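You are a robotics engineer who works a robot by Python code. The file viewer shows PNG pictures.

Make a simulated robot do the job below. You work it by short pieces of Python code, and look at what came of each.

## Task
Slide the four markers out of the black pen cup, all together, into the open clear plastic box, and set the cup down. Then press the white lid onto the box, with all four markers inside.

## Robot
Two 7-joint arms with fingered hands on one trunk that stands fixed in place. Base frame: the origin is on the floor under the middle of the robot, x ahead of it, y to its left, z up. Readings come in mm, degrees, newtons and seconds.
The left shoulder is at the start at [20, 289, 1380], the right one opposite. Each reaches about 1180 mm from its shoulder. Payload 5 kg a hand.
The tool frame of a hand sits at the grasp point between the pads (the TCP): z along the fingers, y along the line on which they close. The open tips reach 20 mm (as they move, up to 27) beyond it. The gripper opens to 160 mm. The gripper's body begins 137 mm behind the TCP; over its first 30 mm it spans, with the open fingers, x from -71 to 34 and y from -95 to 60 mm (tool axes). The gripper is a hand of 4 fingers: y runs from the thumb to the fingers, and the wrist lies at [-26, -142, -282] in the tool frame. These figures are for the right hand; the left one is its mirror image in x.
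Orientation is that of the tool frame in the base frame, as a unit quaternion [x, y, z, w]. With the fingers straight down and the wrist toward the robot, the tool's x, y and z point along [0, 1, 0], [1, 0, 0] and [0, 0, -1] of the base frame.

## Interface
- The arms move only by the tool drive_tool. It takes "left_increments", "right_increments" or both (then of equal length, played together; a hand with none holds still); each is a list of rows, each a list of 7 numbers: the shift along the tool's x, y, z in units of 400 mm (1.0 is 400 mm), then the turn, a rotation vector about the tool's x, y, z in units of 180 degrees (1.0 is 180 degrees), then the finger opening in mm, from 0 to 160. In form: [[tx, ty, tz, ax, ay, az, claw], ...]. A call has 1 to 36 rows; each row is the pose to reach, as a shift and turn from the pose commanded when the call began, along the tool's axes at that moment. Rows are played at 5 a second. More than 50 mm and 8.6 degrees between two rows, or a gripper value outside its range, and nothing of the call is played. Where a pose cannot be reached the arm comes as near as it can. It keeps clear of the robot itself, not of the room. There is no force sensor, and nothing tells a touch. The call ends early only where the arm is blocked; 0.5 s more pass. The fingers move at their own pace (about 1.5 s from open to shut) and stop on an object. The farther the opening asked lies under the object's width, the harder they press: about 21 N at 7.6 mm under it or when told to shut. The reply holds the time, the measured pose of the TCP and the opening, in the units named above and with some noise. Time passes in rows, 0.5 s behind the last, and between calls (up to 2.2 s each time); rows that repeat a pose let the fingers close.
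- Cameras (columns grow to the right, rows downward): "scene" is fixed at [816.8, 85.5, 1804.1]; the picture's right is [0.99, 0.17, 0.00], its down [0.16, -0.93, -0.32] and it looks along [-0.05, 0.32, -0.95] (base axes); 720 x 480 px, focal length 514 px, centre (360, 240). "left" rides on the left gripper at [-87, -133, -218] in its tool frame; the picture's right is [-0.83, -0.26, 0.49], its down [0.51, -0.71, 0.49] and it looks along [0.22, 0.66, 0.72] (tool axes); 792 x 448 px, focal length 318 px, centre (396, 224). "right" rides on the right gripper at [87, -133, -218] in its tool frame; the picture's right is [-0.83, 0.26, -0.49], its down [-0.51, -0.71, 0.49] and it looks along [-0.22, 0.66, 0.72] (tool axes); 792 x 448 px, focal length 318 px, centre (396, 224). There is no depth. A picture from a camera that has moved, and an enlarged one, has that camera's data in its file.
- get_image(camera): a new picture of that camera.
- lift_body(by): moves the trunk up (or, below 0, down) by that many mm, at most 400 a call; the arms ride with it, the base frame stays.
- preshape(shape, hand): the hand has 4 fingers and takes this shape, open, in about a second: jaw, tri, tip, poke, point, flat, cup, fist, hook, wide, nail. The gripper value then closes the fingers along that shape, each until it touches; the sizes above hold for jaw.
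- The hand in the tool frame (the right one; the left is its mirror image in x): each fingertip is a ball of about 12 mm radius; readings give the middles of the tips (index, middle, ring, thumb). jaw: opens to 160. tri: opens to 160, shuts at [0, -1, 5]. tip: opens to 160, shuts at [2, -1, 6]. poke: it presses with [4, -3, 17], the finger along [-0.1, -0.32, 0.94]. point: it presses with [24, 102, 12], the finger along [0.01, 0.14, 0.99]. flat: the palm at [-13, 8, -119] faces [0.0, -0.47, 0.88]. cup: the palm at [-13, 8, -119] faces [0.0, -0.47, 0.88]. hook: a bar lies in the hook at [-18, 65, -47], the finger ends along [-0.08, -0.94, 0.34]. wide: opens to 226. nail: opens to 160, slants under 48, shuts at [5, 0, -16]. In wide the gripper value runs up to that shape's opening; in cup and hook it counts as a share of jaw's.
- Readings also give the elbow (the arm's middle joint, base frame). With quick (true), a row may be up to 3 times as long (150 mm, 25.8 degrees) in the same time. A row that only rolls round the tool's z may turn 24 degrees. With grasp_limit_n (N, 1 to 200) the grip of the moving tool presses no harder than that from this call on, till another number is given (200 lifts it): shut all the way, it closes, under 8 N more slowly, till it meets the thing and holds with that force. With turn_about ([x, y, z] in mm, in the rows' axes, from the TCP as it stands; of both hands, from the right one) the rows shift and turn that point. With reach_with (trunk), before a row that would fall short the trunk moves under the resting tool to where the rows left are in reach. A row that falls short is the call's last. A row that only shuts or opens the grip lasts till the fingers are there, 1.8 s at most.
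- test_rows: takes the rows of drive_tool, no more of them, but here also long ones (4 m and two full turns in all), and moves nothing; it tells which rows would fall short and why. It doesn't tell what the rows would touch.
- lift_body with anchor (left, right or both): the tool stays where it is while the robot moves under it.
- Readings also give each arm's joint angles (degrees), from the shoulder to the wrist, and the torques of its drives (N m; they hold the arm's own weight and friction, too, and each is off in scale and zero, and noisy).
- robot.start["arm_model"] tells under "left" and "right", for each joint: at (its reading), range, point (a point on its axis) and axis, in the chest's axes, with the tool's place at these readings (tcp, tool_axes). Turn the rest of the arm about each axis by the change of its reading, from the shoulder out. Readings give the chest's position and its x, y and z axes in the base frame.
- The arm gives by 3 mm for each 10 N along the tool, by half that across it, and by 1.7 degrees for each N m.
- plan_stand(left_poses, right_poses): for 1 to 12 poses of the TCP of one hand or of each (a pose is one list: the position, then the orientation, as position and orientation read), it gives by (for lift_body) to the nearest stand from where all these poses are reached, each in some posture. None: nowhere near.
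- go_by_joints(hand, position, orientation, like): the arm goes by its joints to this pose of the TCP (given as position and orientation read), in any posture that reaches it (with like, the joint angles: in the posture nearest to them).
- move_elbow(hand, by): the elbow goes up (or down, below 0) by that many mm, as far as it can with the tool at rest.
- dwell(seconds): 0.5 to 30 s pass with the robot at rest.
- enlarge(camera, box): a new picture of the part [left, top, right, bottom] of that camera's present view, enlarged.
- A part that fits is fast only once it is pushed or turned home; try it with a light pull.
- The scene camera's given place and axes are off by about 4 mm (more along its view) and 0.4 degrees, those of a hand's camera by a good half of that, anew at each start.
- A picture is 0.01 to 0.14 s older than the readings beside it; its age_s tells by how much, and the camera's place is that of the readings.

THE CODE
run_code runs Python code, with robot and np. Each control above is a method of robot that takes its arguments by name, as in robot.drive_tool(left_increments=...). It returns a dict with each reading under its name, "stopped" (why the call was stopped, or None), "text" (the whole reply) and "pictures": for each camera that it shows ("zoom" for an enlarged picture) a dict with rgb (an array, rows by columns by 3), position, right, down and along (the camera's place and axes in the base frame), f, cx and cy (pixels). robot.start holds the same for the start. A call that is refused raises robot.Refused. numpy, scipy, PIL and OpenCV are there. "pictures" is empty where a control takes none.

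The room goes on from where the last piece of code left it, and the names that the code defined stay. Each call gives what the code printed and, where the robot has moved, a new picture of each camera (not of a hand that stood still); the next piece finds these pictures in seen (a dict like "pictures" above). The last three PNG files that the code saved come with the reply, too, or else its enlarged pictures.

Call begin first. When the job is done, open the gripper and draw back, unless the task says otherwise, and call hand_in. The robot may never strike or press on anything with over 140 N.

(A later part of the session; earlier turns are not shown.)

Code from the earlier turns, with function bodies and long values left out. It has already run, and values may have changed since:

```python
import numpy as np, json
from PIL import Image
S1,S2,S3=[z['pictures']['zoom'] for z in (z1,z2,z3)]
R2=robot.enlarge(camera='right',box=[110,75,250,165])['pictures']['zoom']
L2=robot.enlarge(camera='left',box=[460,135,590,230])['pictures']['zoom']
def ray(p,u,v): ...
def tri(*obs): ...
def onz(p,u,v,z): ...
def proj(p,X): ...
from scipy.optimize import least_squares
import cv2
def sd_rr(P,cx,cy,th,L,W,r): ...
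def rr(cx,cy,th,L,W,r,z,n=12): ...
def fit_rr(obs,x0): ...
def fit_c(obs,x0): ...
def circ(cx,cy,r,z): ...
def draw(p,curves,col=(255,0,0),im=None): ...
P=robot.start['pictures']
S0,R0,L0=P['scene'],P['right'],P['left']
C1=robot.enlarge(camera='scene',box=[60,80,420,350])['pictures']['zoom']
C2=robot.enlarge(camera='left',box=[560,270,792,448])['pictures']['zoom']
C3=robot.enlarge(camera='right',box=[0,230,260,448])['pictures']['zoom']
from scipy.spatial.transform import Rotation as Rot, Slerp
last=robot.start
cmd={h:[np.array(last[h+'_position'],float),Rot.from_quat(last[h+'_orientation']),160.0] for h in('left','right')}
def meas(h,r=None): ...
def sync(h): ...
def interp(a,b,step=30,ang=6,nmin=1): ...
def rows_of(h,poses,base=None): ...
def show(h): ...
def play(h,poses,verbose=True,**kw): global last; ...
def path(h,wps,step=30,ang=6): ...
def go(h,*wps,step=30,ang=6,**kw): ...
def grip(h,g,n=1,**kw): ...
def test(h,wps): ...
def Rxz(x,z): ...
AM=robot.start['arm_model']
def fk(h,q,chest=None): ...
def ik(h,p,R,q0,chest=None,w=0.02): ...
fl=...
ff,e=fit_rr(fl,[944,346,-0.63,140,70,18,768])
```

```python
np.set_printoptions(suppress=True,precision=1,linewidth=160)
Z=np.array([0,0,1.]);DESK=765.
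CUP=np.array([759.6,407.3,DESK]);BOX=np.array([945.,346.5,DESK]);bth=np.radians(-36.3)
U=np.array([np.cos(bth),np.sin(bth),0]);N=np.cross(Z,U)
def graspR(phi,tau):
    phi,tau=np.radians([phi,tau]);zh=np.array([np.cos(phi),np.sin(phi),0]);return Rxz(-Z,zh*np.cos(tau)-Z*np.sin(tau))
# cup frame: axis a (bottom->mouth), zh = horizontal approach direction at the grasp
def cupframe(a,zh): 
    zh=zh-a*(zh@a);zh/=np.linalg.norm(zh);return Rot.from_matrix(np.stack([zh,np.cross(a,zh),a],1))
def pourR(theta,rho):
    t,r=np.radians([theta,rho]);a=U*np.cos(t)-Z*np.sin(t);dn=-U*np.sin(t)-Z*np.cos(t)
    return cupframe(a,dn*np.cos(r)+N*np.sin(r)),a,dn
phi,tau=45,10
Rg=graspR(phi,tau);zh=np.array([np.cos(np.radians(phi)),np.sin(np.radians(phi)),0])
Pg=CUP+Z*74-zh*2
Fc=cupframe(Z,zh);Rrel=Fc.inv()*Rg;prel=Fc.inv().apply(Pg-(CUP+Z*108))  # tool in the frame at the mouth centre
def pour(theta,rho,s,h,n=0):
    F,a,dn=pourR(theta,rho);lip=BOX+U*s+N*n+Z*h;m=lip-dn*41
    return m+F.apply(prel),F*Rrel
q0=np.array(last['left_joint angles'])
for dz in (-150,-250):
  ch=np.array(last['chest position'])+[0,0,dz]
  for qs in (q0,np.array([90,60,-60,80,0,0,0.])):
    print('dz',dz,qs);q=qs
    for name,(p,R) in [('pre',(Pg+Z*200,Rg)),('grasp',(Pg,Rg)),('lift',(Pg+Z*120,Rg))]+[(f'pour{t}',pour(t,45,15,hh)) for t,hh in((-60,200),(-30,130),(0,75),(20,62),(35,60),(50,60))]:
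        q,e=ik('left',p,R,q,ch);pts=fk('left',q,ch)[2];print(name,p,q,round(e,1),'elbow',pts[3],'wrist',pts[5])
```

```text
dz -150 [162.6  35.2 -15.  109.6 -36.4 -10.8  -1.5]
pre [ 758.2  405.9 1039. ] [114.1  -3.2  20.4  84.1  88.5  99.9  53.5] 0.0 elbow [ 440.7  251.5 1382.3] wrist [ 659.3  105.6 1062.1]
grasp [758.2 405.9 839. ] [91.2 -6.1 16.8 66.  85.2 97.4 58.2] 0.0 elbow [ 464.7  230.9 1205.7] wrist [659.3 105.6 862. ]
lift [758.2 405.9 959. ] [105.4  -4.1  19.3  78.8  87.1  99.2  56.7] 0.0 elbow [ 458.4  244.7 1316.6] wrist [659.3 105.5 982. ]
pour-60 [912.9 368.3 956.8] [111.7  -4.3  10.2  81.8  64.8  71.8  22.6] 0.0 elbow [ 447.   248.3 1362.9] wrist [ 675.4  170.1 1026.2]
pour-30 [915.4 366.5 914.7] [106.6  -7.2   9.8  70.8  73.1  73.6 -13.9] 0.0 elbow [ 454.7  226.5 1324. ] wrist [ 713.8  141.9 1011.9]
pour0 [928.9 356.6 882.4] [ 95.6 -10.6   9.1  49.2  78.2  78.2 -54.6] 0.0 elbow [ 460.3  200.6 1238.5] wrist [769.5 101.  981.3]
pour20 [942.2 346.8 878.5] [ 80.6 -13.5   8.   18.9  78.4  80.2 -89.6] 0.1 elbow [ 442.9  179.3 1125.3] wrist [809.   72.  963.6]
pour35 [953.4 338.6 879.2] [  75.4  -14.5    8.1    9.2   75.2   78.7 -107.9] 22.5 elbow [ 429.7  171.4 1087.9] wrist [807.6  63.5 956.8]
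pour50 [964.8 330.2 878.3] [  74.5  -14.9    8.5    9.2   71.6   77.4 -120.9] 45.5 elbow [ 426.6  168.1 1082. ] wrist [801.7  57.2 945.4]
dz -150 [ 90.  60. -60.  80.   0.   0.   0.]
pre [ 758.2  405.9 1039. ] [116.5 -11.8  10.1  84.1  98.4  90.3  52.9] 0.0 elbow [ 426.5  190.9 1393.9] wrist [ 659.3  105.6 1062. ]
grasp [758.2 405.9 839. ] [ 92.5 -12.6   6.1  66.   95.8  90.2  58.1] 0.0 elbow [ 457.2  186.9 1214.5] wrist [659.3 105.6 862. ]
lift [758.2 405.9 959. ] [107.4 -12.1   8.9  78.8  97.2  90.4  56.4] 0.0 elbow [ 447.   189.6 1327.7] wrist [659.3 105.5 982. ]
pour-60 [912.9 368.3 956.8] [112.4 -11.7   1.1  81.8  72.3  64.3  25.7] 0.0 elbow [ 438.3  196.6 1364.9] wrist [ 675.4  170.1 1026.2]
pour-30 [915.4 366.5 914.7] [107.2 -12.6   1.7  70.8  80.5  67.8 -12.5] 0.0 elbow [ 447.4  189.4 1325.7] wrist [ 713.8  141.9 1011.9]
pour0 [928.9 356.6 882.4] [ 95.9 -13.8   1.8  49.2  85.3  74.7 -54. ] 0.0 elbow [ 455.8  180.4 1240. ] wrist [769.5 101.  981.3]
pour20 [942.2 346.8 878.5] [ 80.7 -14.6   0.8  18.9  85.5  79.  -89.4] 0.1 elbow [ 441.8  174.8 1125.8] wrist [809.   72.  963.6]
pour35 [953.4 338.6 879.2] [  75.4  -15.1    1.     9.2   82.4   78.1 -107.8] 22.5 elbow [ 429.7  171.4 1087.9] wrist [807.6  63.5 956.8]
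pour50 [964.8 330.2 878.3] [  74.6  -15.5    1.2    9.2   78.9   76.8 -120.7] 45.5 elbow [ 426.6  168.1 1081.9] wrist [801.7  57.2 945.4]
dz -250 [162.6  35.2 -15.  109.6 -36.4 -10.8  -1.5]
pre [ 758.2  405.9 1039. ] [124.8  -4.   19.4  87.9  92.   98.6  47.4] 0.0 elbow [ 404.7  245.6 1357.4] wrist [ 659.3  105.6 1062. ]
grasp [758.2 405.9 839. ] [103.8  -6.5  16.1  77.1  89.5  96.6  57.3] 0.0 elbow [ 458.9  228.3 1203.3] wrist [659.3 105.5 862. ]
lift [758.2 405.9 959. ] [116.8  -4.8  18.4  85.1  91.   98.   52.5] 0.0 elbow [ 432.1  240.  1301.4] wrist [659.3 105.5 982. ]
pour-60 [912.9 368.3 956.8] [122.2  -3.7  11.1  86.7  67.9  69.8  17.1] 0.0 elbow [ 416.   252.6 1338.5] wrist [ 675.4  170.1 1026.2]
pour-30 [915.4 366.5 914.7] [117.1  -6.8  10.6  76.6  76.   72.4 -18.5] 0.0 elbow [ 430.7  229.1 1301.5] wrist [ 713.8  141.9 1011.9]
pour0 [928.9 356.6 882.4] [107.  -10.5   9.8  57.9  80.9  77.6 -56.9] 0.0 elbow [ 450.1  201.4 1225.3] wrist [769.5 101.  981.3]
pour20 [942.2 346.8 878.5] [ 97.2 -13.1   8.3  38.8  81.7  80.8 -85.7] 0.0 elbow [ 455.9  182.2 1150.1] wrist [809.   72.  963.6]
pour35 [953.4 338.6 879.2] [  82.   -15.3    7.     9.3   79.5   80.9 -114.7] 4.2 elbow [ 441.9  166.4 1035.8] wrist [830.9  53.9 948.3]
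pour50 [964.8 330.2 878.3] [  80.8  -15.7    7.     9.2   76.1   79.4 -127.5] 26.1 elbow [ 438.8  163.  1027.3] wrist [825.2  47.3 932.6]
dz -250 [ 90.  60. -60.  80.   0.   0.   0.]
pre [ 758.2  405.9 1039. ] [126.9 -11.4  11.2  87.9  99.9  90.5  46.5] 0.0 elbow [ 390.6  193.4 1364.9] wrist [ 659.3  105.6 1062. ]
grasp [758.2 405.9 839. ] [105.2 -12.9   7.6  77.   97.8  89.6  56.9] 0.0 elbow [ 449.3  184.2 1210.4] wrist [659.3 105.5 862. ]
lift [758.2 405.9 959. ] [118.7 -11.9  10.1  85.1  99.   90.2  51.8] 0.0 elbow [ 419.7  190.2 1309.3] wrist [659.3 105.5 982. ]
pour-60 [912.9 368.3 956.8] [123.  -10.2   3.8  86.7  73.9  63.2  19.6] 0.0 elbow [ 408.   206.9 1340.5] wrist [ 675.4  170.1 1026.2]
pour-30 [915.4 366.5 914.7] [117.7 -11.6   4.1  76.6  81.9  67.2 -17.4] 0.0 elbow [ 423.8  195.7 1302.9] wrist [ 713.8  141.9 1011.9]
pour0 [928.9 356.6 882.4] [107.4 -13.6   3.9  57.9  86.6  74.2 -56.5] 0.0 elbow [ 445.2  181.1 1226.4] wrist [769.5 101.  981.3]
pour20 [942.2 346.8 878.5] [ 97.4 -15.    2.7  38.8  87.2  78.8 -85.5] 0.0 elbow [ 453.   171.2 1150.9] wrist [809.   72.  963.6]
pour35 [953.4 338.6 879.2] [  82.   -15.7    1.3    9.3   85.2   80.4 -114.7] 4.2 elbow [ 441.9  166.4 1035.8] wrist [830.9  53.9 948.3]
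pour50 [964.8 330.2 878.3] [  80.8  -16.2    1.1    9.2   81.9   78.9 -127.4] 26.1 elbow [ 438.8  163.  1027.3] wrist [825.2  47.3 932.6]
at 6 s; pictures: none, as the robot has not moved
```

```python
def pourR(theta,rho,sg=1):
    d=U*sg;t,r=np.radians([theta,rho]);a=d*np.cos(t)-Z*np.sin(t);dn=-d*np.sin(t)-Z*np.cos(t)
    return cupframe(a,dn*np.cos(r)+N*np.sin(r)),a,dn
def setgrasp(phi,tau,hz=74):
    global Rg,zh,Pg,Fc,Rrel,prel
    Rg=graspR(phi,tau);zh=np.array([np.cos(np.radians(phi)),np.sin(np.radians(phi)),0]);Pg=CUP+Z*hz-zh*2
    Fc=cupframe(Z,zh);Rrel=Fc.inv()*Rg;prel=Fc.inv().apply(Pg-(CUP+Z*108))
def pour(theta,rho,s,h,sg=1,n=0):
    F,a,dn=pourR(theta,rho,sg);lip=BOX+U*sg*s+N*n+Z*h;m=lip-dn*41
    return m+F.apply(prel),F*Rrel
sh=np.array([20,289,0])
for sg in (1,-1):
  for tau in (0,10,20):
    setgrasp(45,tau)
    for rho in (20,35,50,65,80,90):
        o=[]
        for th,s,h in ((0,15,75),(30,15,60),(45,15,60),(35,-70,65)):
            p,R=pour(th,rho,s,h,sg);w=p+R.apply([26,-142,-282]);o.append((round(np.linalg.norm((w-sh)[:2])),round(w[2])))
        print(sg,tau,rho,o)
```

```text
1 0 20 [(759, 1099), (882, 1080), (940, 1051), (825, 1077)]
1 0 35 [(737, 1032), (832, 1021), (878, 1003), (770, 1022)]
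1 0 50 [(725, 955), (785, 954), (817, 949), (717, 958)]
1 0 65 [(722, 872), (744, 883), (759, 890), (671, 891)]
1 0 80 [(727, 790), (711, 812), (711, 832), (634, 824)]
1 0 90 [(735, 739), (697, 768), (687, 796), (618, 782)]
1 10 20 [(803, 1100), (922, 1055), (973, 1016), (862, 1049)]
1 10 35 [(782, 1032), (872, 997), (911, 969), (807, 994)]
1 10 50 [(770, 955), (825, 930), (849, 914), (755, 930)]
1 10 65 [(767, 872), (784, 858), (792, 855), (708, 863)]
1 10 80 [(772, 791), (751, 787), (743, 798), (670, 796)]
1 10 90 [(780, 739), (735, 743), (718, 761), (653, 753)]
1 20 20 [(848, 1092), (958, 1024), (1001, 976), (895, 1014)]
1 20 35 [(828, 1026), (910, 967), (940, 929), (842, 960)]
1 20 50 [(818, 950), (865, 901), (880, 876), (791, 898)]
1 20 65 [(815, 869), (824, 831), (824, 819), (745, 832)]
1 20 80 [(820, 789), (792, 762), (777, 762), (709, 766)]
1 20 90 [(828, 739), (777, 719), (752, 727), (692, 725)]
-1 0 20 [(985, 1196), (850, 1164), (796, 1119), (888, 1156)]
-1 0 35 [(934, 1195), (791, 1163), (733, 1119), (832, 1155)]
-1 0 50 [(889, 1172), (747, 1143), (687, 1102), (793, 1137)]
-1 0 65 [(854, 1130), (722, 1106), (665, 1072), (774, 1102)]
-1 0 80 [(829, 1070), (718, 1054), (668, 1030), (776, 1053)]
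-1 0 90 [(817, 1023), (726, 1013), (684, 997), (789, 1014)]
-1 10 20 [(947, 1197), (822, 1139), (775, 1085), (860, 1128)]
-1 10 35 [(894, 1195), (760, 1138), (710, 1084), (802, 1127)]
-1 10 50 [(848, 1172), (714, 1118), (662, 1068), (760, 1108)]
-1 10 65 [(811, 1130), (687, 1081), (637, 1037), (739, 1074)]
-1 10 80 [(784, 1070), (681, 1030), (638, 995), (740, 1025)]
-1 10 90 [(772, 1023), (688, 989), (653, 962), (752, 986)]
-1 20 20 [(913, 1189), (800, 1108), (761, 1045), (839, 1094)]
-1 20 35 [(859, 1188), (738, 1108), (696, 1045), (780, 1094)]
-1 20 50 [(811, 1167), (689, 1089), (645, 1029), (736, 1076)]
-1 20 65 [(772, 1126), (659, 1054), (618, 1001), (712, 1043)]
-1 20 80 [(744, 1069), (650, 1004), (615, 960), (710, 996)]
-1 20 90 [(731, 1023), (655, 964), (627, 928), (719, 958)]
at 6 s; pictures: none, as the robot has not moved
```

```python
Rdown=Rot.from_quat([0.70711,0.70711,0,0])
def yaw(d): return Rot.from_rotvec([0,0,np.radians(d)])
w=[([640,-300,1160],yaw(30)*Rdown)]
test('right',w)
go('right',*w)
```

```text
every row is in reach
right fingertips at the last pose, as now bent (base frame): [[696.0, -257.0, 1154.0], [710.0, -282.0, 1155.0], [726.0, -306.0, 1161.0], [574.0, -338.0, 1156.0]]
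right t 8.7 pos [ 639.2 -299.9 1158.9] err [-0.8  0.1 -1.1] rot err [-0.2  0.4 -0. ] gap 121.7 q [154.0, 22.5, 1.2, 115.8, 25.4, -9.7, -68.5] elbow [232.7, -459.2, 1736.0] chest [8.9, 2.2, 1378.7]
at 9 s; pictures: scene, right
```

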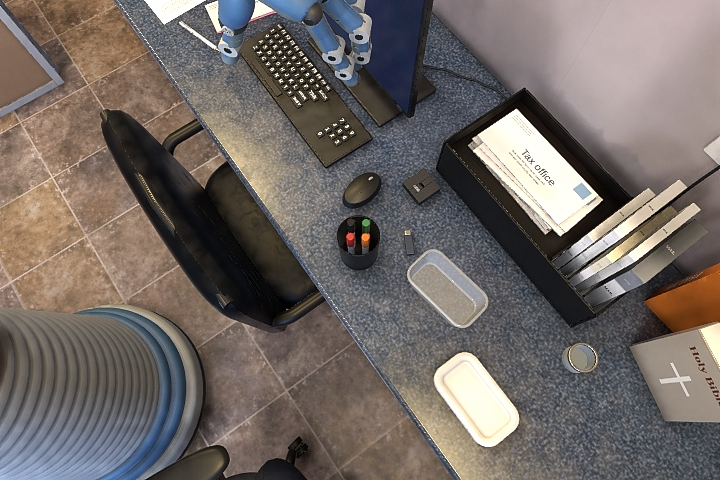

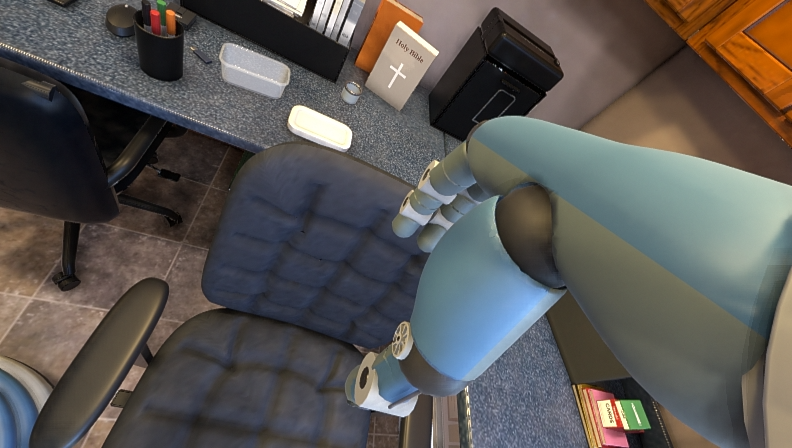

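```python
Rb=seen['right'];print(Rb['position'])
print('bottom corner',tri((R0,272,388),(Rb,207,298)))
for a in [(340,268),(370,245),(400,234)]:
  for b in [(245,163),(275,146),(310,143)]:
    print(a,b,tri((R0,*a),(Rb,*b)))
print('chair1 strap',tri((C1,340,394),(C2,752,112),(Rb,55,88)))
```

```text
[ 481.4 -289.5 1377.7]
bottom corner (array([635.7, -64.9, 545.6]), [2.9, 2.9])
(340, 268) (245, 163) (array([702.6, -18.7, 979.3]), [17.6, 17.6])
(340, 268) (275, 146) (array([725.8, -18.2, 989.5]), [7.7, 7.7])
(340, 268) (310, 143) (array([755.7, -27.4, 986.6]), [32.9, 32.9])
(370, 245) (245, 163) (array([ 699.1,  -36.3, 1027.3]), [37.2, 37.2])
(370, 245) (275, 146) (array([ 729.5,  -33.1, 1023.5]), [14.1, 14.1])
(370, 245) (310, 143) (array([ 770. ,  -39.4, 1006.5]), [8.3, 8.3])
(400, 234) (245, 163) (array([ 686.7,  -55.5, 1071.7]), [47.7, 47.7])
(400, 234) (275, 146) (array([ 718. ,  -52.4, 1064.3]), [27.2, 27.2])
(400, 234) (310, 143) (array([ 760. ,  -58.7, 1044.9]), [8.0, 8.0])
chair1 strap (array([550. , 242.8, 879.2]), [4.0, 5.1, 3.0])
at 9 s; pictures: none, as the robot has not moved
```

```python
for phi in (45,30):
 setgrasp(phi,18,67)
 for dz in (-150,):
  ch=np.array(last['chest position'])+[0,0,dz]
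  for qs in (q0,np.array([110,60,-60,80,0,0,0.])):
    print('phi',phi,'dz',dz,qs);q=qs
    for name,(p,R) in [('pre',(Pg+Z*200,Rg)),('grasp',(Pg,Rg)),('lift',(Pg+Z*120,Rg))]+[(f'pour{t}',pour(t,r,s,hh,-1)) for t,r,s,hh in((-60,80,30,200),(-30,70,20,140),(0,55,10,80),(20,45,10,62),(35,45,10,60),(50,45,15,60),(35,45,-75,66))]:
        q,e=ik('left',p,R,q,ch);pts=fk('left',q,ch)[2];print(name,p,q,round(e,1),'elbow',pts[3],'wrist',pts[5])
```

```text
phi 45 dz -150 [162.6  35.2 -15.  109.6 -36.4 -10.8  -1.5]
pre [ 758.2  405.9 1032. ] [117.   -1.8  21.2  85.1  92.1  95.6  47. ] 0.0 elbow [ 432.7  259.1 1404.1] wrist [ 663.5  109.8 1094.1]
grasp [758.2 405.9 832. ] [94.9 -4.9 17.7 69.3 88.6 92.4 53.1] 0.0 elbow [ 465.9  237.5 1235.2] wrist [663.5 109.8 894.1]
lift [758.2 405.9 952. ] [108.6  -2.9  20.1  80.5  90.5  94.5  50.7] 0.0 elbow [ 453.2  251.7 1341.7] wrist [ 663.5  109.8 1014.1]
pour-60 [965.  329.3 950.2] [ 85.7 -12.2  28.8   9.2  97.6  90.1  32.5] 55.8 elbow [ 450.1  175.5 1167.2] wrist [ 847.4   73.3 1108.8]
pour-30 [973.2 323.5 920.6] [ 88.   -7.8  41.1   9.2 104.6  78.8  48.8] 23.5 elbow [ 458.9  203.1 1188.6] wrist [ 864.2  126.5 1149.9]
pour0 [969.  326.8 887.1] [ 99.5  14.7  49.8  46.8 109.1  53.4  70.5] 0.0 elbow [ 457.1  373.6 1281. ] wrist [ 833.4  247.  1162.3]
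pour20 [955.5 337.1 880.9] [100.3  32.3  55.5  65.9 109.4  33.   70.9] 0.0 elbow [ 410.6  500.8 1281.9] wrist [ 770.8  355.3 1137.9]
pour35 [943.6 345.8 883.3] [101.7  40.1  50.   77.9  99.7  11.3  80.9] 0.0 elbow [ 376.2  554.  1282. ] wrist [ 709.7  400.2 1090.2]
pour50 [927.1 357.9 883.7] [101.5  44.2  42.2  84.1 112.8 -12.6  67.8] 0.0 elbow [ 355.1  581.4 1273.2] wrist [ 656.1  439.5 1026.4]
pour35 [1012.1  295.5  889.3] [ 97.4  29.5  53.   62.2 121.2  14.9  62.4] 0.0 elbow [ 422.3  482.1 1262.2] wrist [ 778.1  349.8 1096.2]
phi 45 dz -150 [110.  60. -60.  80.   0.   0.   0.]
pre [ 758.2  405.9 1032. ] [119.3  -9.8  11.7  85.1 101.2  86.7  46. ] 0.0 elbow [ 419.7  202.7 1416. ] wrist [ 663.5  109.8 1094.1]
grasp [758.2 405.9 832. ] [ 96.3 -11.3   7.9  69.3  98.3  85.4  52.7] 0.0 elbow [ 458.8  194.1 1244.3] wrist [663.5 109.8 894.1]
lift [758.2 405.9 952. ] [110.6 -10.3  10.5  80.5  99.8  86.1  50. ] 0.0 elbow [ 442.7  199.4 1353. ] wrist [ 663.5  109.8 1014.1]
pour-60 [965.  329.3 950.2] [ 85.5 -12.   31.9   9.2  94.5  90.3  32.6] 55.8 elbow [ 450.1  175.5 1167.2] wrist [ 847.4   73.3 1108.8]
pour-30 [973.2 323.5 920.6] [ 87.8  -7.6  43.9   9.2 101.7  79.1  48.8] 23.5 elbow [ 458.9  203.1 1188.6] wrist [ 864.2  126.5 1149.9]
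pour0 [969.  326.8 887.1] [ 98.6  15.4  52.8  46.8 106.1  54.6  71. ] 0.0 elbow [ 456.8  378.  1275.2] wrist [ 833.4  247.  1162.3]
pour20 [955.5 337.1 880.9] [ 98.9  33.1  58.5  65.9 106.5  34.4  71.8] 0.0 elbow [ 409.1  505.2 1273.5] wrist [ 770.8  355.3 1137.9]
pour35 [943.6 345.8 883.3] [98.8 41.8 55.5 77.9 94.6 14.3 82.6] 0.0 elbow [ 371.3  562.9 1265.5] wrist [ 709.7  400.2 1090.2]
pour50 [927.1 357.9 883.7] [101.   44.7  43.3  84.1 113.2 -12.   66.6] 0.0 elbow [ 353.5  583.6 1270.1] wrist [ 656.1  439.5 1026.4]
pour35 [1012.1  295.5  889.3] [ 97.4  29.5  52.9  62.2 121.3  14.9  62.3] 0.0 elbow [ 422.3  482.1 1262.3] wrist [ 778.1  349.8 1096.2]
phi 30 dz -150 [162.6  35.2 -15.  109.6 -36.4 -10.8  -1.5]
pre [ 757.9  406.3 1032. ] [123.7  -2.6  16.1 100.7  81.8  83.5  53.3] 0.0 elbow [ 409.8  256.1 1450.3] wrist [ 589.8  144.8 1094.1]
grasp [757.9 406.3 832. ] [100.5  -5.4  12.4  86.   77.6  83.1  62. ] 0.0 elbow [ 463.4  236.9 1277.8] wrist [589.8 144.8 894.1]
lift [757.9 406.3 952. ] [114.6  -3.6  14.8  96.4  79.7  83.7  58. ] 0.0 elbow [ 439.2  248.9 1385.8] wrist [ 589.8  144.8 1014.1]
pour-60 [965.  329.3 950.2] [ 85.  -11.3  42.7   9.2  83.6  91.2  32.6] 55.8 elbow [ 450.1  175.5 1167.2] wrist [ 847.4   73.3 1108.8]
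pour-30 [973.2 323.5 920.6] [87.2 -7.1 54.7  9.2 90.9 80.  48.9] 23.5 elbow [ 458.9  203.1 1188.6] wrist [ 864.2  126.5 1149.9]
pour0 [969.  326.8 887.1] [94.7 17.6 64.5 46.8 95.1 59.2 72. ] 0.0 elbow [ 455.5  391.7 1251.5] wrist [ 833.4  247.  1162.3]
pour20 [955.5 337.1 880.9] [93.  35.4 70.7 65.9 96.4 40.2 73.7] 0.0 elbow [ 403.7  518.4 1239.4] wrist [ 770.8  355.3 1137.9]
pour35 [943.6 345.8 883.3] [89.6 45.1 71.7 77.9 85.3 22.3 82.6] 0.0 elbow [ 358.8  579.9 1217.9] wrist [ 709.6  400.2 1090.2]
pour50 [927.1 357.9 883.7] [73.2 53.  88.5 84.1 64.4 10.  92.3] 0.0 elbow [ 303.8  622.8 1144.6] wrist [ 656.1  439.5 1026.5]
pour35 [1012.1  295.5  889.3] [79.  34.5 91.9 62.2 84.  32.2 72. ] 0.0 elbow [ 401.5  510.9 1158.2] wrist [ 778.1  349.9 1096.2]
phi 30 dz -150 [110.  60. -60.  80.   0.   0.   0.]
pre [ 757.9  406.3 1032. ] [125.2  -9.1  10.2 100.7  87.1  76.3  54. ] 0.0 elbow [ 399.6  208.9 1456.6] wrist [ 589.8  144.8 1094.1]
grasp [757.9 406.3 832. ] [101.4 -10.8   6.1  86.   83.4  77.2  63. ] 0.0 elbow [ 456.8  198.4 1282.8] wrist [589.8 144.8 894.1]
lift [757.9 406.3 952. ] [115.9  -9.7   8.9  96.4  85.2  77.   58.9] 0.0 elbow [ 430.5  204.8 1391.9] wrist [ 589.8  144.8 1014.1]
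pour-60 [965.  329.3 950.2] [ 85.3 -11.7  36.9   9.2  89.4  90.7  32.6] 55.8 elbow [ 450.1  175.5 1167.2] wrist [ 847.4   73.3 1108.8]
pour-30 [973.2 323.5 920.6] [87.6 -7.4 48.6  9.2 97.1 79.5 48.9] 23.5 elbow [ 458.9  203.1 1188.6] wrist [ 864.2  126.5 1149.9]
pour0 [969.  326.8 887.1] [ 97.   16.4  57.8  46.8 101.3  56.6  71.6] 0.0 elbow [ 456.3  384.5 1265.4] wrist [ 833.4  247.  1162.3]
pour20 [955.5 337.1 880.9] [ 96.4  34.2  63.7  65.9 102.   36.9  72.9] 0.0 elbow [ 406.8  511.7 1259.2] wrist [ 770.8  355.3 1137.9]
pour35 [943.6 345.8 883.3] [94.6 43.6 63.1 77.9 89.6 18.1 83.1] 0.0 elbow [ 365.2  572.4 1243.1] wrist [ 709.7  400.2 1090.2]
pour50 [927.1 357.9 883.7] [74.5 53.  86.5 84.1 63.1  9.3 94.5] 0.0 elbow [ 305.5  622.7 1149.8] wrist [ 656.1  439.6 1026.5]
pour35 [1012.1  295.5  889.3] [79.5 34.5 90.9 62.2 84.6 31.7 72.1] 0.0 elbow [ 402.   511.  1160.9] wrist [ 778.1  349.8 1096.2]
at 9 s; pictures: none, as the robot has not moved
```

```python
setgrasp(48,18,67)
w=[(Pg+Z*230-zh*20,Rg,130)]
ps=path('left',w,35,7);q=np.array(last['left_joint angles'])
for p,R,g in ps[::3]+ps[-1:]:
    q,e=ik('left',p,R,q);pts=fk('left',q)[2];print(p,q,round(e,1),pts[3],pts[5])
print(len(ps))
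print(robot.test_rows(left_increments=rows_of('left',ps))['text'])
```

```text
[ 642.8  548.7 1165.2] [159.8  32.  -17.2 111.5 -32.9  -1.8   2.3] 0.0 [ 180.4  530.6 1720.5] [ 479.7  567.8 1436.4]
[ 658.1  525.  1149.8] [153.5  21.3 -20.3 122.3 -12.9  25.5   7.8] 0.0 [ 233.2  458.8 1735.3] [ 441.4  509.1 1380.6]
[ 673.4  501.4 1134.3] [144.9  15.8 -14.2 128.8   7.8  48.8  14.5] 0.0 [ 293.4  415.5 1711.7] [ 424.7  434.4 1319.2]
[ 688.7  477.7 1118.8] [134.7  11.4  -3.3 128.6  29.3  67.5  24.4] 0.0 [ 355.6  375.7 1664.3] [ 434.   350.5 1258.2]
[ 704.   454.1 1103.3] [124.9   7.3   7.8 121.2  50.3  80.5  34.3] 0.0 [ 404.1  337.8 1606.3] [ 469.9  265.3 1203.8]
[ 719.4  430.4 1087.8] [116.    4.   16.5 107.7  67.7  89.5  42.4] 0.0 [ 436.3  306.9 1546.3] [ 529.8  187.  1160.9]
[ 734.7  406.7 1072.3] [107.6   1.   22.7  89.9  81.   96.6  48.9] 0.0 [ 456.2  280.2 1485.1] [ 607.8  122.6 1133.2]
[ 744.9  391.  1062. ] [101.9  -1.1  25.8  75.7  87.9 100.7  52.4] 0.0 [ 463.7  262.2 1442.3] [ 665.8   90.3 1124.1]
21
every row is in reach
left fingertips at the last pose, as now bent (base frame): [[680.0, 456.0, 1073.0], [674.0, 451.0, 1044.0], [664.0, 441.0, 1018.0], [814.0, 329.0, 1063.0]]
at 9 s; pictures: scene
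```

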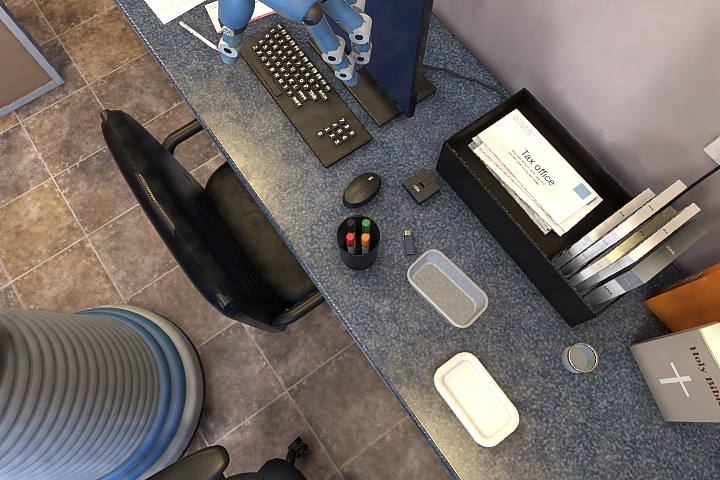

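```python
ok=play('left',ps)
if ok:
    ok=go('right',([640,-300,1200],None))
if ok:
    last=robot.lift_body(by=-150,anchor='both');print(last['stopped']);show('left');show('right')
```

```text
left t 14.2 pos [ 743.3  389.  1064.4] err [-1.6 -2.   2.4] rot err [0.2 0.1 0. ] gap 129.5 q [104.6, -3.5, 22.5, 78.5, 91.8, 98.4, 53.9] elbow [460.4, 249.0, 1458.1] chest [11.6, -0.6, 1378.9]
right t 15.8 pos [ 637.9 -300.9 1200.1] err [-2.1 -0.9  0.1] rot err [-0.1  0.3 -0. ] gap 121.7 q [158.4, 19.3, -0.5, 115.1, 25.5, -14.6, -65.7] elbow [207.6, -436.3, 1760.7] chest [11.6, -0.4, 1378.9]
None
left t 18.5 pos [ 742.7  387.8 1064.5] err [-2.2 -3.2  2.5] rot err [ 0.1 -0.1 -0.1] gap 129.5 q [119.6, -1.1, 25.3, 86.6, 94.2, 101.2, 47.6] elbow [425.1, 262.0, 1428.7] chest [9.4, -0.7, 1232.7]
right t 18.5 pos [ 638.  -301.  1200.2] err [-2.  -1.   0.2] rot err [-0.   0.2 -0. ] gap 121.7 q [168.5, 10.4, -5.2, 106.6, 24.8, -33.7, -57.1] elbow [140.2, -369.8, 1656.3] chest [9.4, -0.7, 1232.7]
at 18 s; pictures: scene, right, left
```

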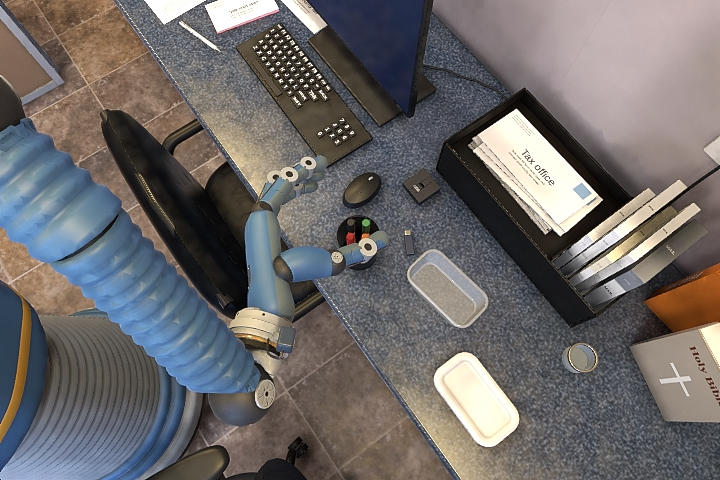

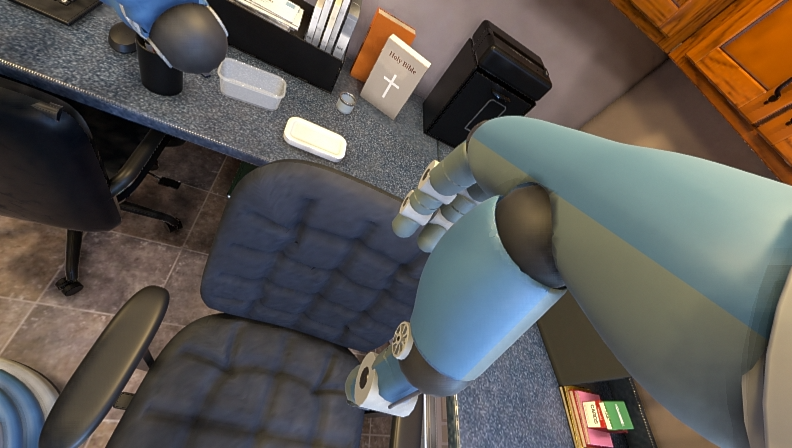

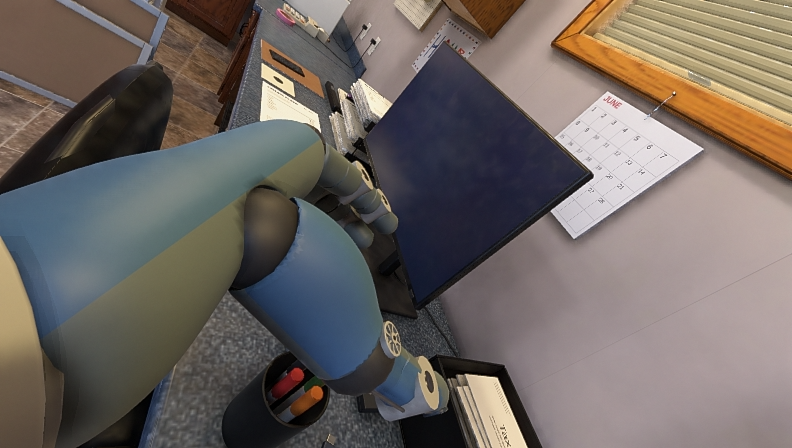

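```python
def resync(h,n=3):
    # set the tracked command to the mean measured pose (only when nothing is touched)
    global last
    ps_=[];Rs=[]
    for i in range(n):
        last=robot.dwell(seconds=0.5);p,R=meas(h);ps_.append(p);Rs.append(R.as_quat())
    cmd[h][0]=np.mean(ps_,0);cmd[h][1]=Rot.from_quat(Rs).mean()
resync('left');sync('right')
go('left',(Pg+Z*70-zh*10,Rg,130),step=25)
zz=robot.enlarge(camera='scene',box=[230,140,450,330])
```

```text
left t 22.0 pos [750.5 398.  904.1] err [-1.1 -0.4  2.1] rot err [ 0.1 -0.4  0.4] gap 129.5 q [103.5, -5.2, 19.0, 75.8, 93.8, 95.5, 53.3] elbow [459.3, 238.0, 1302.8] chest [8.9, -1.5, 1226.3]
at 22 s; pictures: scene, left, 032_zoom.png
```

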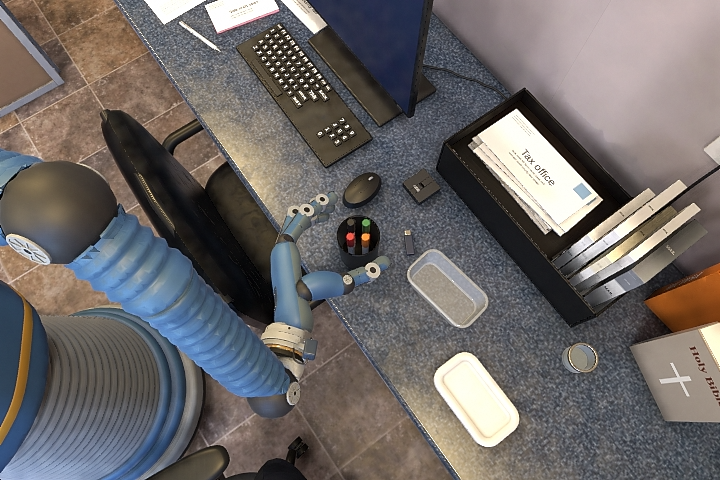

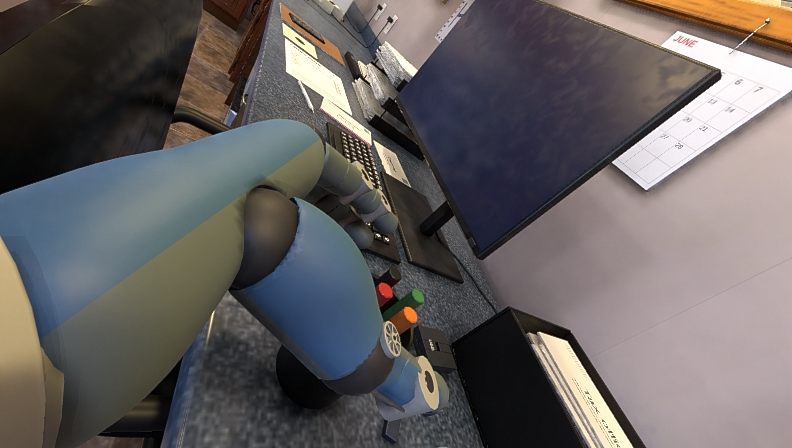

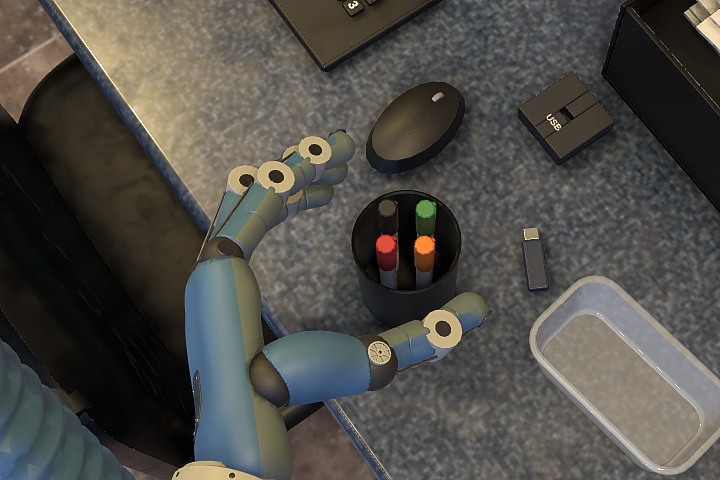

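```python
MK=np.array([[746.6,391.5,907.2],[774.4,395.4,907.3],[770.8,423.2,907.5],[742.9,419.4,907.2]])
print(proj(seen['left'],MK))
go('left',(Pg+Z*25-zh*3,Rg,122),(Pg,Rg,122),step=12)
p,R=meas('left');print(p+R.apply(last['left_fingertips']))
zz=robot.enlarge(camera='scene',box=[270,160,430,320])
zr=robot.enlarge(camera='right',box=[90,20,250,130])
```

```text
[[390.2 288.2]
 [415.1 312.1]
 [422.2 293.6]
 [399.5 271.9]]
left t 23.8 pos [757.9 405.5 832.1] err [-0.4 -0.3  0.1] rot err [-0.  -0.3  0.4] gap 120.8 q [94.9, -5.7, 17.5, 67.5, 92.0, 94.0, 53.1] elbow [466.6, 233.5, 1233.8] chest [9.0, -1.4, 1226.3]
[[710.1 460.9 839.4]
 [703.2 453.8 811.5]
 [691.9 444.2 785.6]
 [816.7 358.  831.3]]
at 24 s; pictures: scene, left, 035_zoom.png, 036_zoom.png
```

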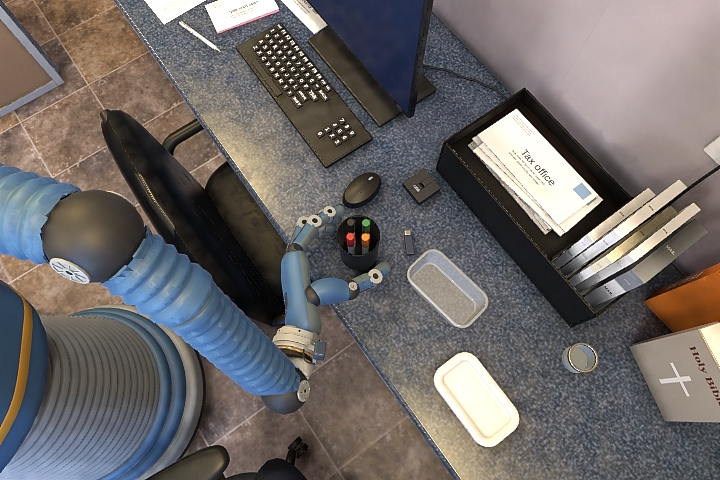

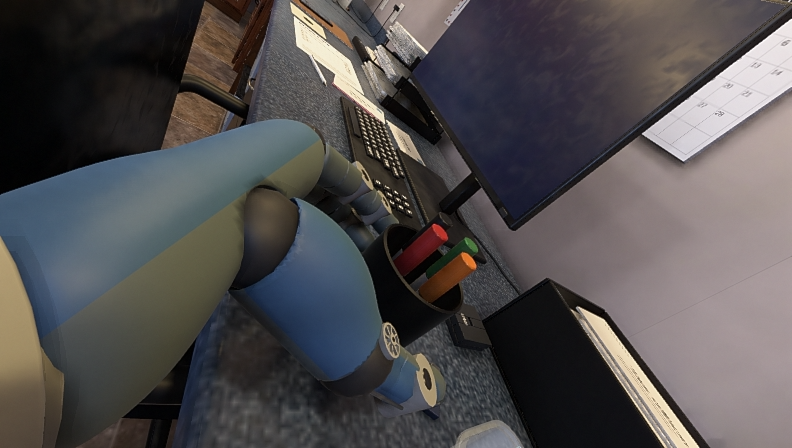

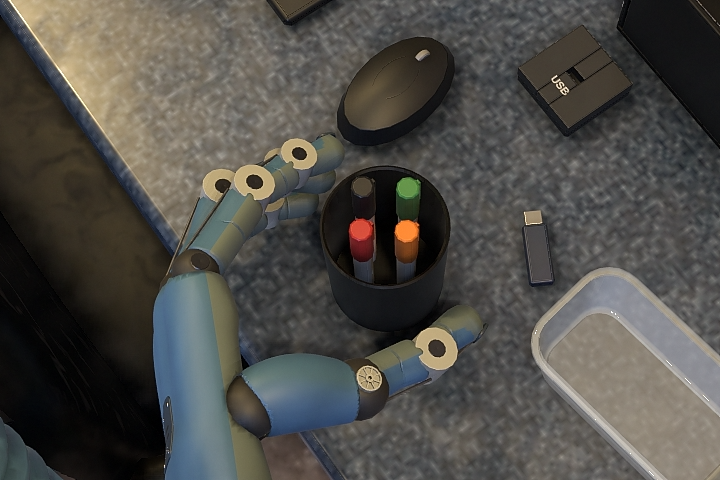

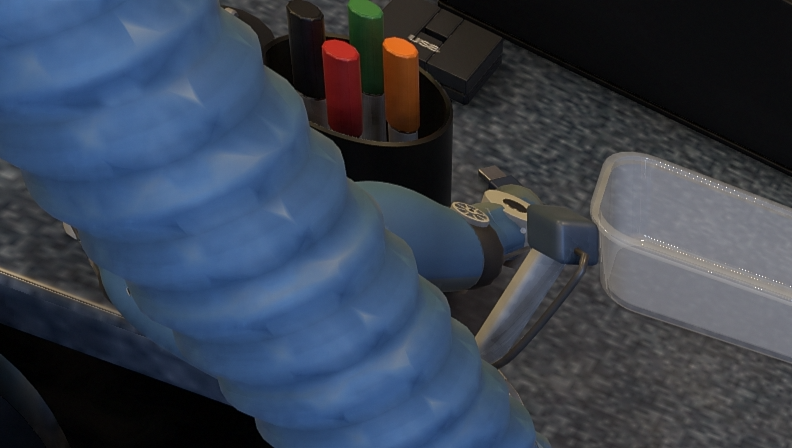

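```python
Pg2=Pg+zh*4
go('left',(Pg2,Rg,110))
for g in (100,92,86): grip('left',g,verbose=False)
print(last['left_finger_gap'],last['left_fingertips'])
grip('left',60,n=3,grasp_limit_n=7)
print(last['left_fingertips'])
grip('left',50,n=3,grasp_limit_n=16)
print(last['left_fingertips'])
zz=robot.enlarge(camera='scene',box=[270,160,430,320])
```

```text
left t 24.5 pos [758.9 409.8 833. ] err [-2.  1.  1.] rot err [-0.1 -0.2  0.5] gap 109.2 q [94.9, -5.4, 17.4, 67.3, 91.8, 93.7, 52.7] elbow [463.6, 235.7, 1234.3] chest [8.9, -1.3, 1226.3]
85.2 [[-10.2, 54.9, 5.6], [20.1, 55.6, 6.3], [48.0, 56.0, 0.0], [0.1, -57.0, 4.7]]
left t 28.2 pos [758.8 409.5 833.3] err [-2.1  0.7  1.3] rot err [-0.  -0.   0.3] gap 73.5 q [94.9, -5.4, 17.4, 67.3, 91.8, 93.7, 52.5] elbow [463.6, 235.7, 1234.3] chest [8.8, -1.5, 1226.3]
[[-10.6, 48.2, 6.0], [18.9, 49.7, 7.4], [47.5, 49.6, 1.1], [-1.4, -49.8, 3.6]]
left t 29.0 pos [758.9 409.7 833.2] err [-2.   0.9  1.2] rot err [-0.  -0.   0.3] gap 71.8 q [94.9, -5.4, 17.4, 67.2, 91.8, 93.7, 52.6] elbow [463.6, 235.7, 1234.3] chest [8.8, -1.4, 1226.3]
[[-11.3, 46.7, 5.8], [19.3, 49.0, 6.1], [48.2, 47.8, 0.4], [-0.6, -50.9, 5.9]]
at 29 s; pictures: scene, left, 044_zoom.png
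```

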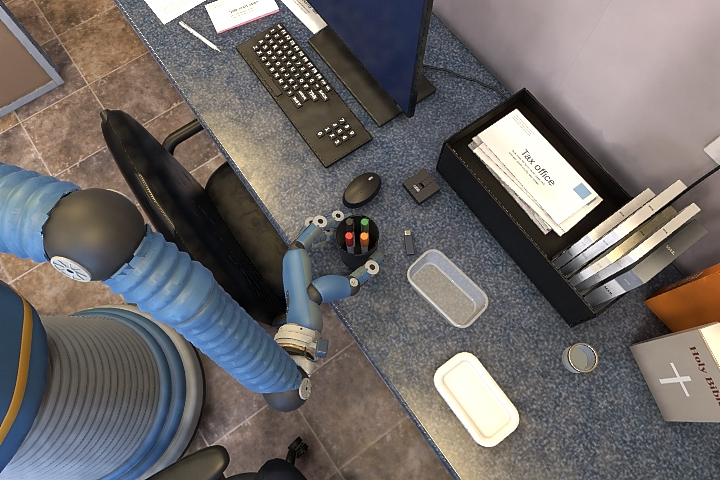

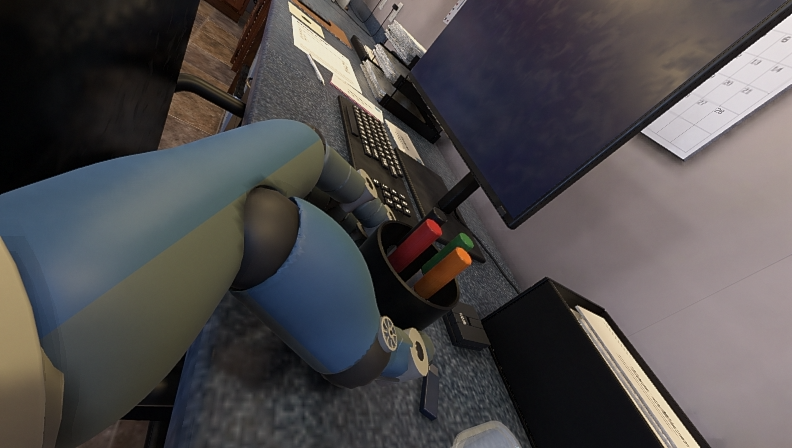

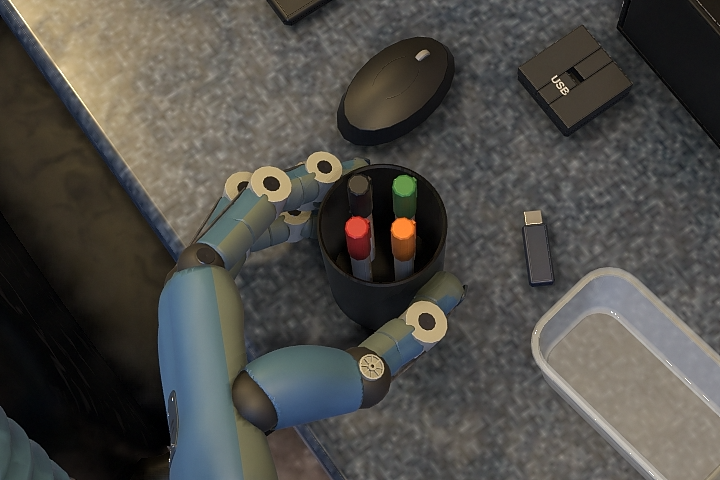

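```python
zp=zz['pictures']['zoom']
pts=np.array([onz(zp,u,v,873) for u,v in [(318,224),(446,222),(382,164),(382,284)]]);print(pts,pts.mean(0))
p_set,R_set=cmd['left'][0].copy(),cmd['left'][1]
pm,Rm=meas('left')
mouth=np.array([757.8,408.5,873.])
Rrel=Fc.inv()*Rm;prel=Fc.inv().apply(pm-mouth);print(prel)
grip('left',50,n=2,grasp_limit_n=21)
go('left',(p_set+Z*20,None),step=7)
go('left',(p_set+Z*90,None),step=15)
print(last['left_fingertips'])
zz=robot.enlarge(camera='scene',box=[270,160,430,320])
zr=robot.enlarge(camera='right',box=[80,0,260,130])
```

```text
[[717.2 401.1 873. ]
 [797.7 416.  873. ]
 [750.7 448.5 873. ]
 [764.3 368.3 873. ]] [757.4 408.5 873. ]
[  1.6  -0.  -39.8]
left t 29.7 pos [758.8 409.4 833.4] err [-2.1  0.6  1.4] rot err [ 0.1 -0.1  0.2] gap 70.5 q [94.9, -5.4, 17.4, 67.2, 91.8, 93.8, 52.5] elbow [463.6, 235.7, 1234.3] chest [8.8, -1.5, 1226.3]
left t 30.8 pos [759.8 410.7 854.1] err [-1.1  1.9  2.1] rot err [-0.2  0.   0.2] gap 70.5 q [97.6, -4.9, 17.9, 69.9, 92.0, 93.9, 52.6] elbow [462.8, 241.2, 1253.0] chest [8.9, -1.3, 1226.3]
left t 32.3 pos [760.  410.5 922.7] err [-0.9  1.7  0.7] rot err [-0.2  0.   0.2] gap 70.3 q [105.6, -4.3, 18.5, 76.5, 93.8, 94.5, 51.4] elbow [456.6, 243.2, 1320.8] chest [8.9, -1.7, 1228.3]
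[[-11.3, 46.7, 5.8], [19.1, 49.4, 6.1], [48.0, 48.9, -0.4], [0.4, -49.7, 5.0]]
at 32 s; pictures: scene, left, 049_zoom.png, 050_zoom.png
```

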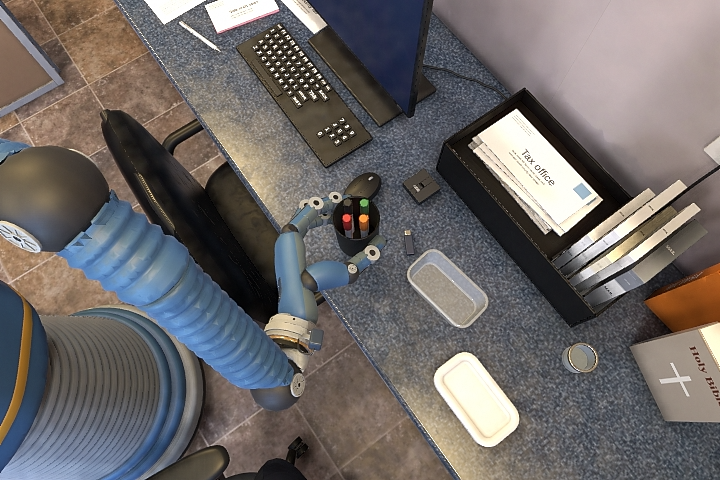

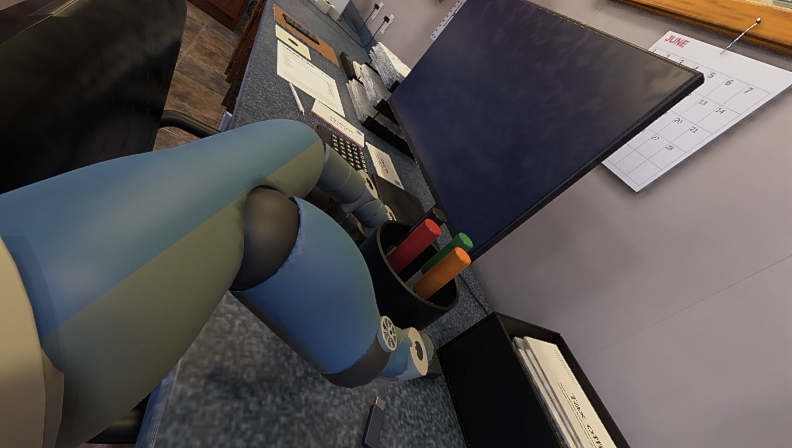

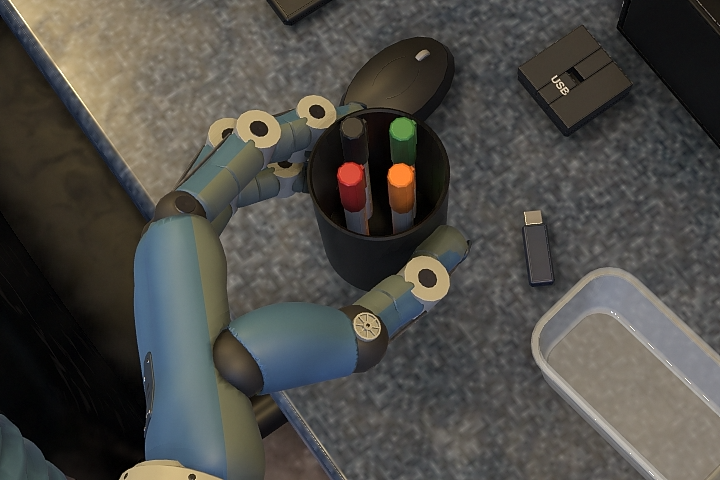

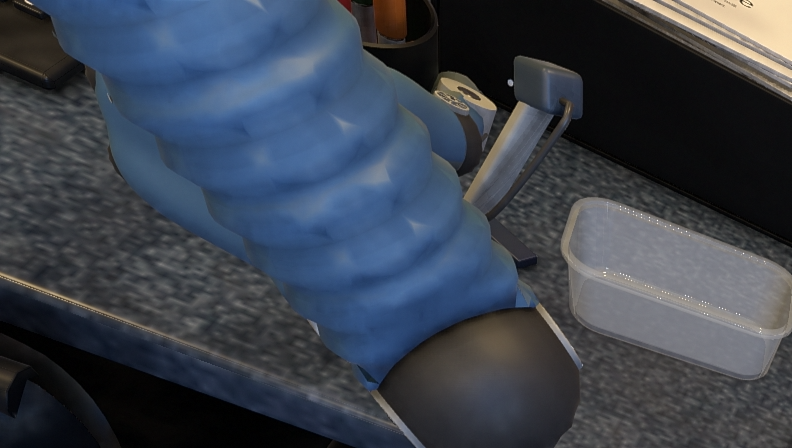

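```python
zp=zz['pictures']['zoom'];pm,Rm=meas('left')
def onplane(p,u,v,P0,nrm):
    o,d=ray(p,u,v);return o+d*((P0-o)@nrm)/(d@nrm)
xt=Rm.apply([1,0,0])
for nm,uv in (('DIP',(316,111)),('PIP',(258,128)),('MCP',(183,205)),('thIP',(427,277)),('thMP',(368,326))):
    X=onplane(zp,*uv,pm+xt*(-24),xt);print(nm,Rm.inv().apply(X-pm))
def hand_spheres():
    S=[]
    for x,dz in((-11,0),(19,0),(48,-5)):
        ch=np.array([[x,48,6+dz],[x,68,-20+dz],[x,80,-58+dz],[x,58,-110+dz]],float)
        for a,b in zip(ch[:-1],ch[1:]):
            for t in np.linspace(0,1,6): S.append(list(a+(b-a)*t)+[12 if (a[1]==48 and t<0.3) else 15])
    return np.array(S)
HS=hand_spheres()
rim=np.vstack([rr(BOX[0],BOX[1],bth,162-2*k,90-2*k,25-k,824,n=12) for k in(0,5)])
rim=np.vstack([np.linspace(a,b,20) for a,b in zip(rim,np.roll(rim,-1,0))])
def clear(theta,rho,s,h):
    p,R=pour(theta,rho,s,h,-1);F,a,dn=pourR(theta,rho,-1);m=p-F.apply(prel)
    C=p+R.apply(HS[:,:3]);df=(np.linalg.norm(C[:,None]-rim[None],axis=2)-HS[:,3:4]).min()
    q=rim-m;ax=q@a;rad=np.linalg.norm(q-np.outer(ax,a),axis=1)-41;e=np.maximum(ax,-108-ax)
    dc=np.where((e>0)&(rad>0),np.hypot(e,rad),np.maximum(e,rad)).min()
    return round(df,1),round(dc,1)
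q=np.array(last['left_joint angles'])
for a in [(-60,80,150,200),(-35,65,90,150),(-15,50,30,105),(0,42,-5,72),(10,42,-10,64),(20,42,-10,57),(30,42,-8,53),(36,42,-5,51),(45,42,0,51),(36,42,-30,56),(36,42,-50,60),(36,42,-70,65),(36,42,-90,80)]:
    p,R=pour(*a,-1);q,e=ik('left',p,R,q);pts=fk('left',q)[2];print(a,clear(*a),p,q,round(e,1),pts[5])
```

```text
DIP [-24.   59.8 -14.4]
PIP [-24.   68.1 -52.5]
MCP [ -24.    48.6 -121.7]
thIP [-24.  -64.3 -30.2]
thMP [-24.  -69.6 -79.9]
(-60, 80, 150, 200) (np.float64(59.2), np.float64(49.8)) [869.5 403.9 950.9] [ 97.5  -2.8  26.6  38.  102.   91.2  47.1] 0.0 [ 830.7  126.7 1099.6]
(-35, 65, 90, 150) (np.float64(28.6), np.float64(38.7)) [918.3 368.  925.2] [ 89.2  -5.2  37.5   9.3 111.2  86.9  45.1] 5.1 [ 872.   163.4 1163.4]
(-15, 50, 30, 105) (np.float64(20.1), np.float64(18.5)) [960.9 336.4 898.3] [ 90.2   0.3  51.2   9.2 118.8  77.4  47.7] 14.9 [ 880.7  234.5 1190.5]
(0, 42, -5, 72) (np.float64(1.2), np.float64(13.0)) [981.8 320.9 876.8] [ 88.8   4.7  59.5   9.2 125.7  69.9  44.2] 3.1 [ 881.2  295.3 1177.3]
(10, 42, -10, 64) (np.float64(-1.9), np.float64(16.8)) [979.7 322.4 875.1] [ 86.7   4.8  62.5   4.  130.9  67.2  38.2] 26.1 [ 878.4  329.5 1167. ]
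(20, 42, -10, 57) (np.float64(-4.0), np.float64(14.6)) [972.9 327.4 873. ] [ 85.5   7.8  64.9   4.  137.9  63.7  32. ] 57.1 [ 873.4  373.5 1149.8]
(30, 42, -8, 53) (np.float64(-4.1), np.float64(11.1)) [963.8 334.  872.4] [ 83.4  11.5  68.2   4.  147.2  61.3  22.4] 85.9 [ 862.8  427.7 1122.4]
(36, 42, -5, 51) (np.float64(-3.9), np.float64(9.1)) [956.8 339.2 871.6] [ 81.5  14.1  70.2   4.  154.9  60.6  14.2] 101.3 [ 851.4  466.1 1096.4]
(45, 42, 0, 51) (np.float64(-1.1), np.float64(7.8)) [945.7 347.4 872.3] [ 77.1  18.1  80.8   4.  162.   61.3  -0.9] 118.7 [ 825.4  524.2 1041.1]
(36, 42, -30, 56) (np.float64(1.0), np.float64(12.4)) [976.9 324.4 876.6] [ 82.   12.3  68.3   4.  155.5  57.9  16. ] 89.2 [ 857.4  440.5 1101. ]
(36, 42, -50, 60) (np.float64(5.0), np.float64(15.4)) [993.  312.6 880.6] [ 82.3  11.   65.5   4.  157.3  55.7  17.3] 79.1 [ 861.4  420.6 1104.1]
(36, 42, -70, 65) (np.float64(14.6), np.float64(9.7)) [1009.2  300.7  885.6] [ 82.6   9.6  63.1   4.  158.7  53.6  18.6] 68.7 [ 864.9  401.5 1107.9]
(36, 42, -90, 80) (np.float64(37.4), np.float64(23.8)) [1025.3  288.9  900.6] [ 83.7   8.4  60.7   4.  159.7  52.3  20.5] 58.9 [ 869.2  383.2 1122.3]
at 32 s; pictures: none, as the robot has not moved
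```

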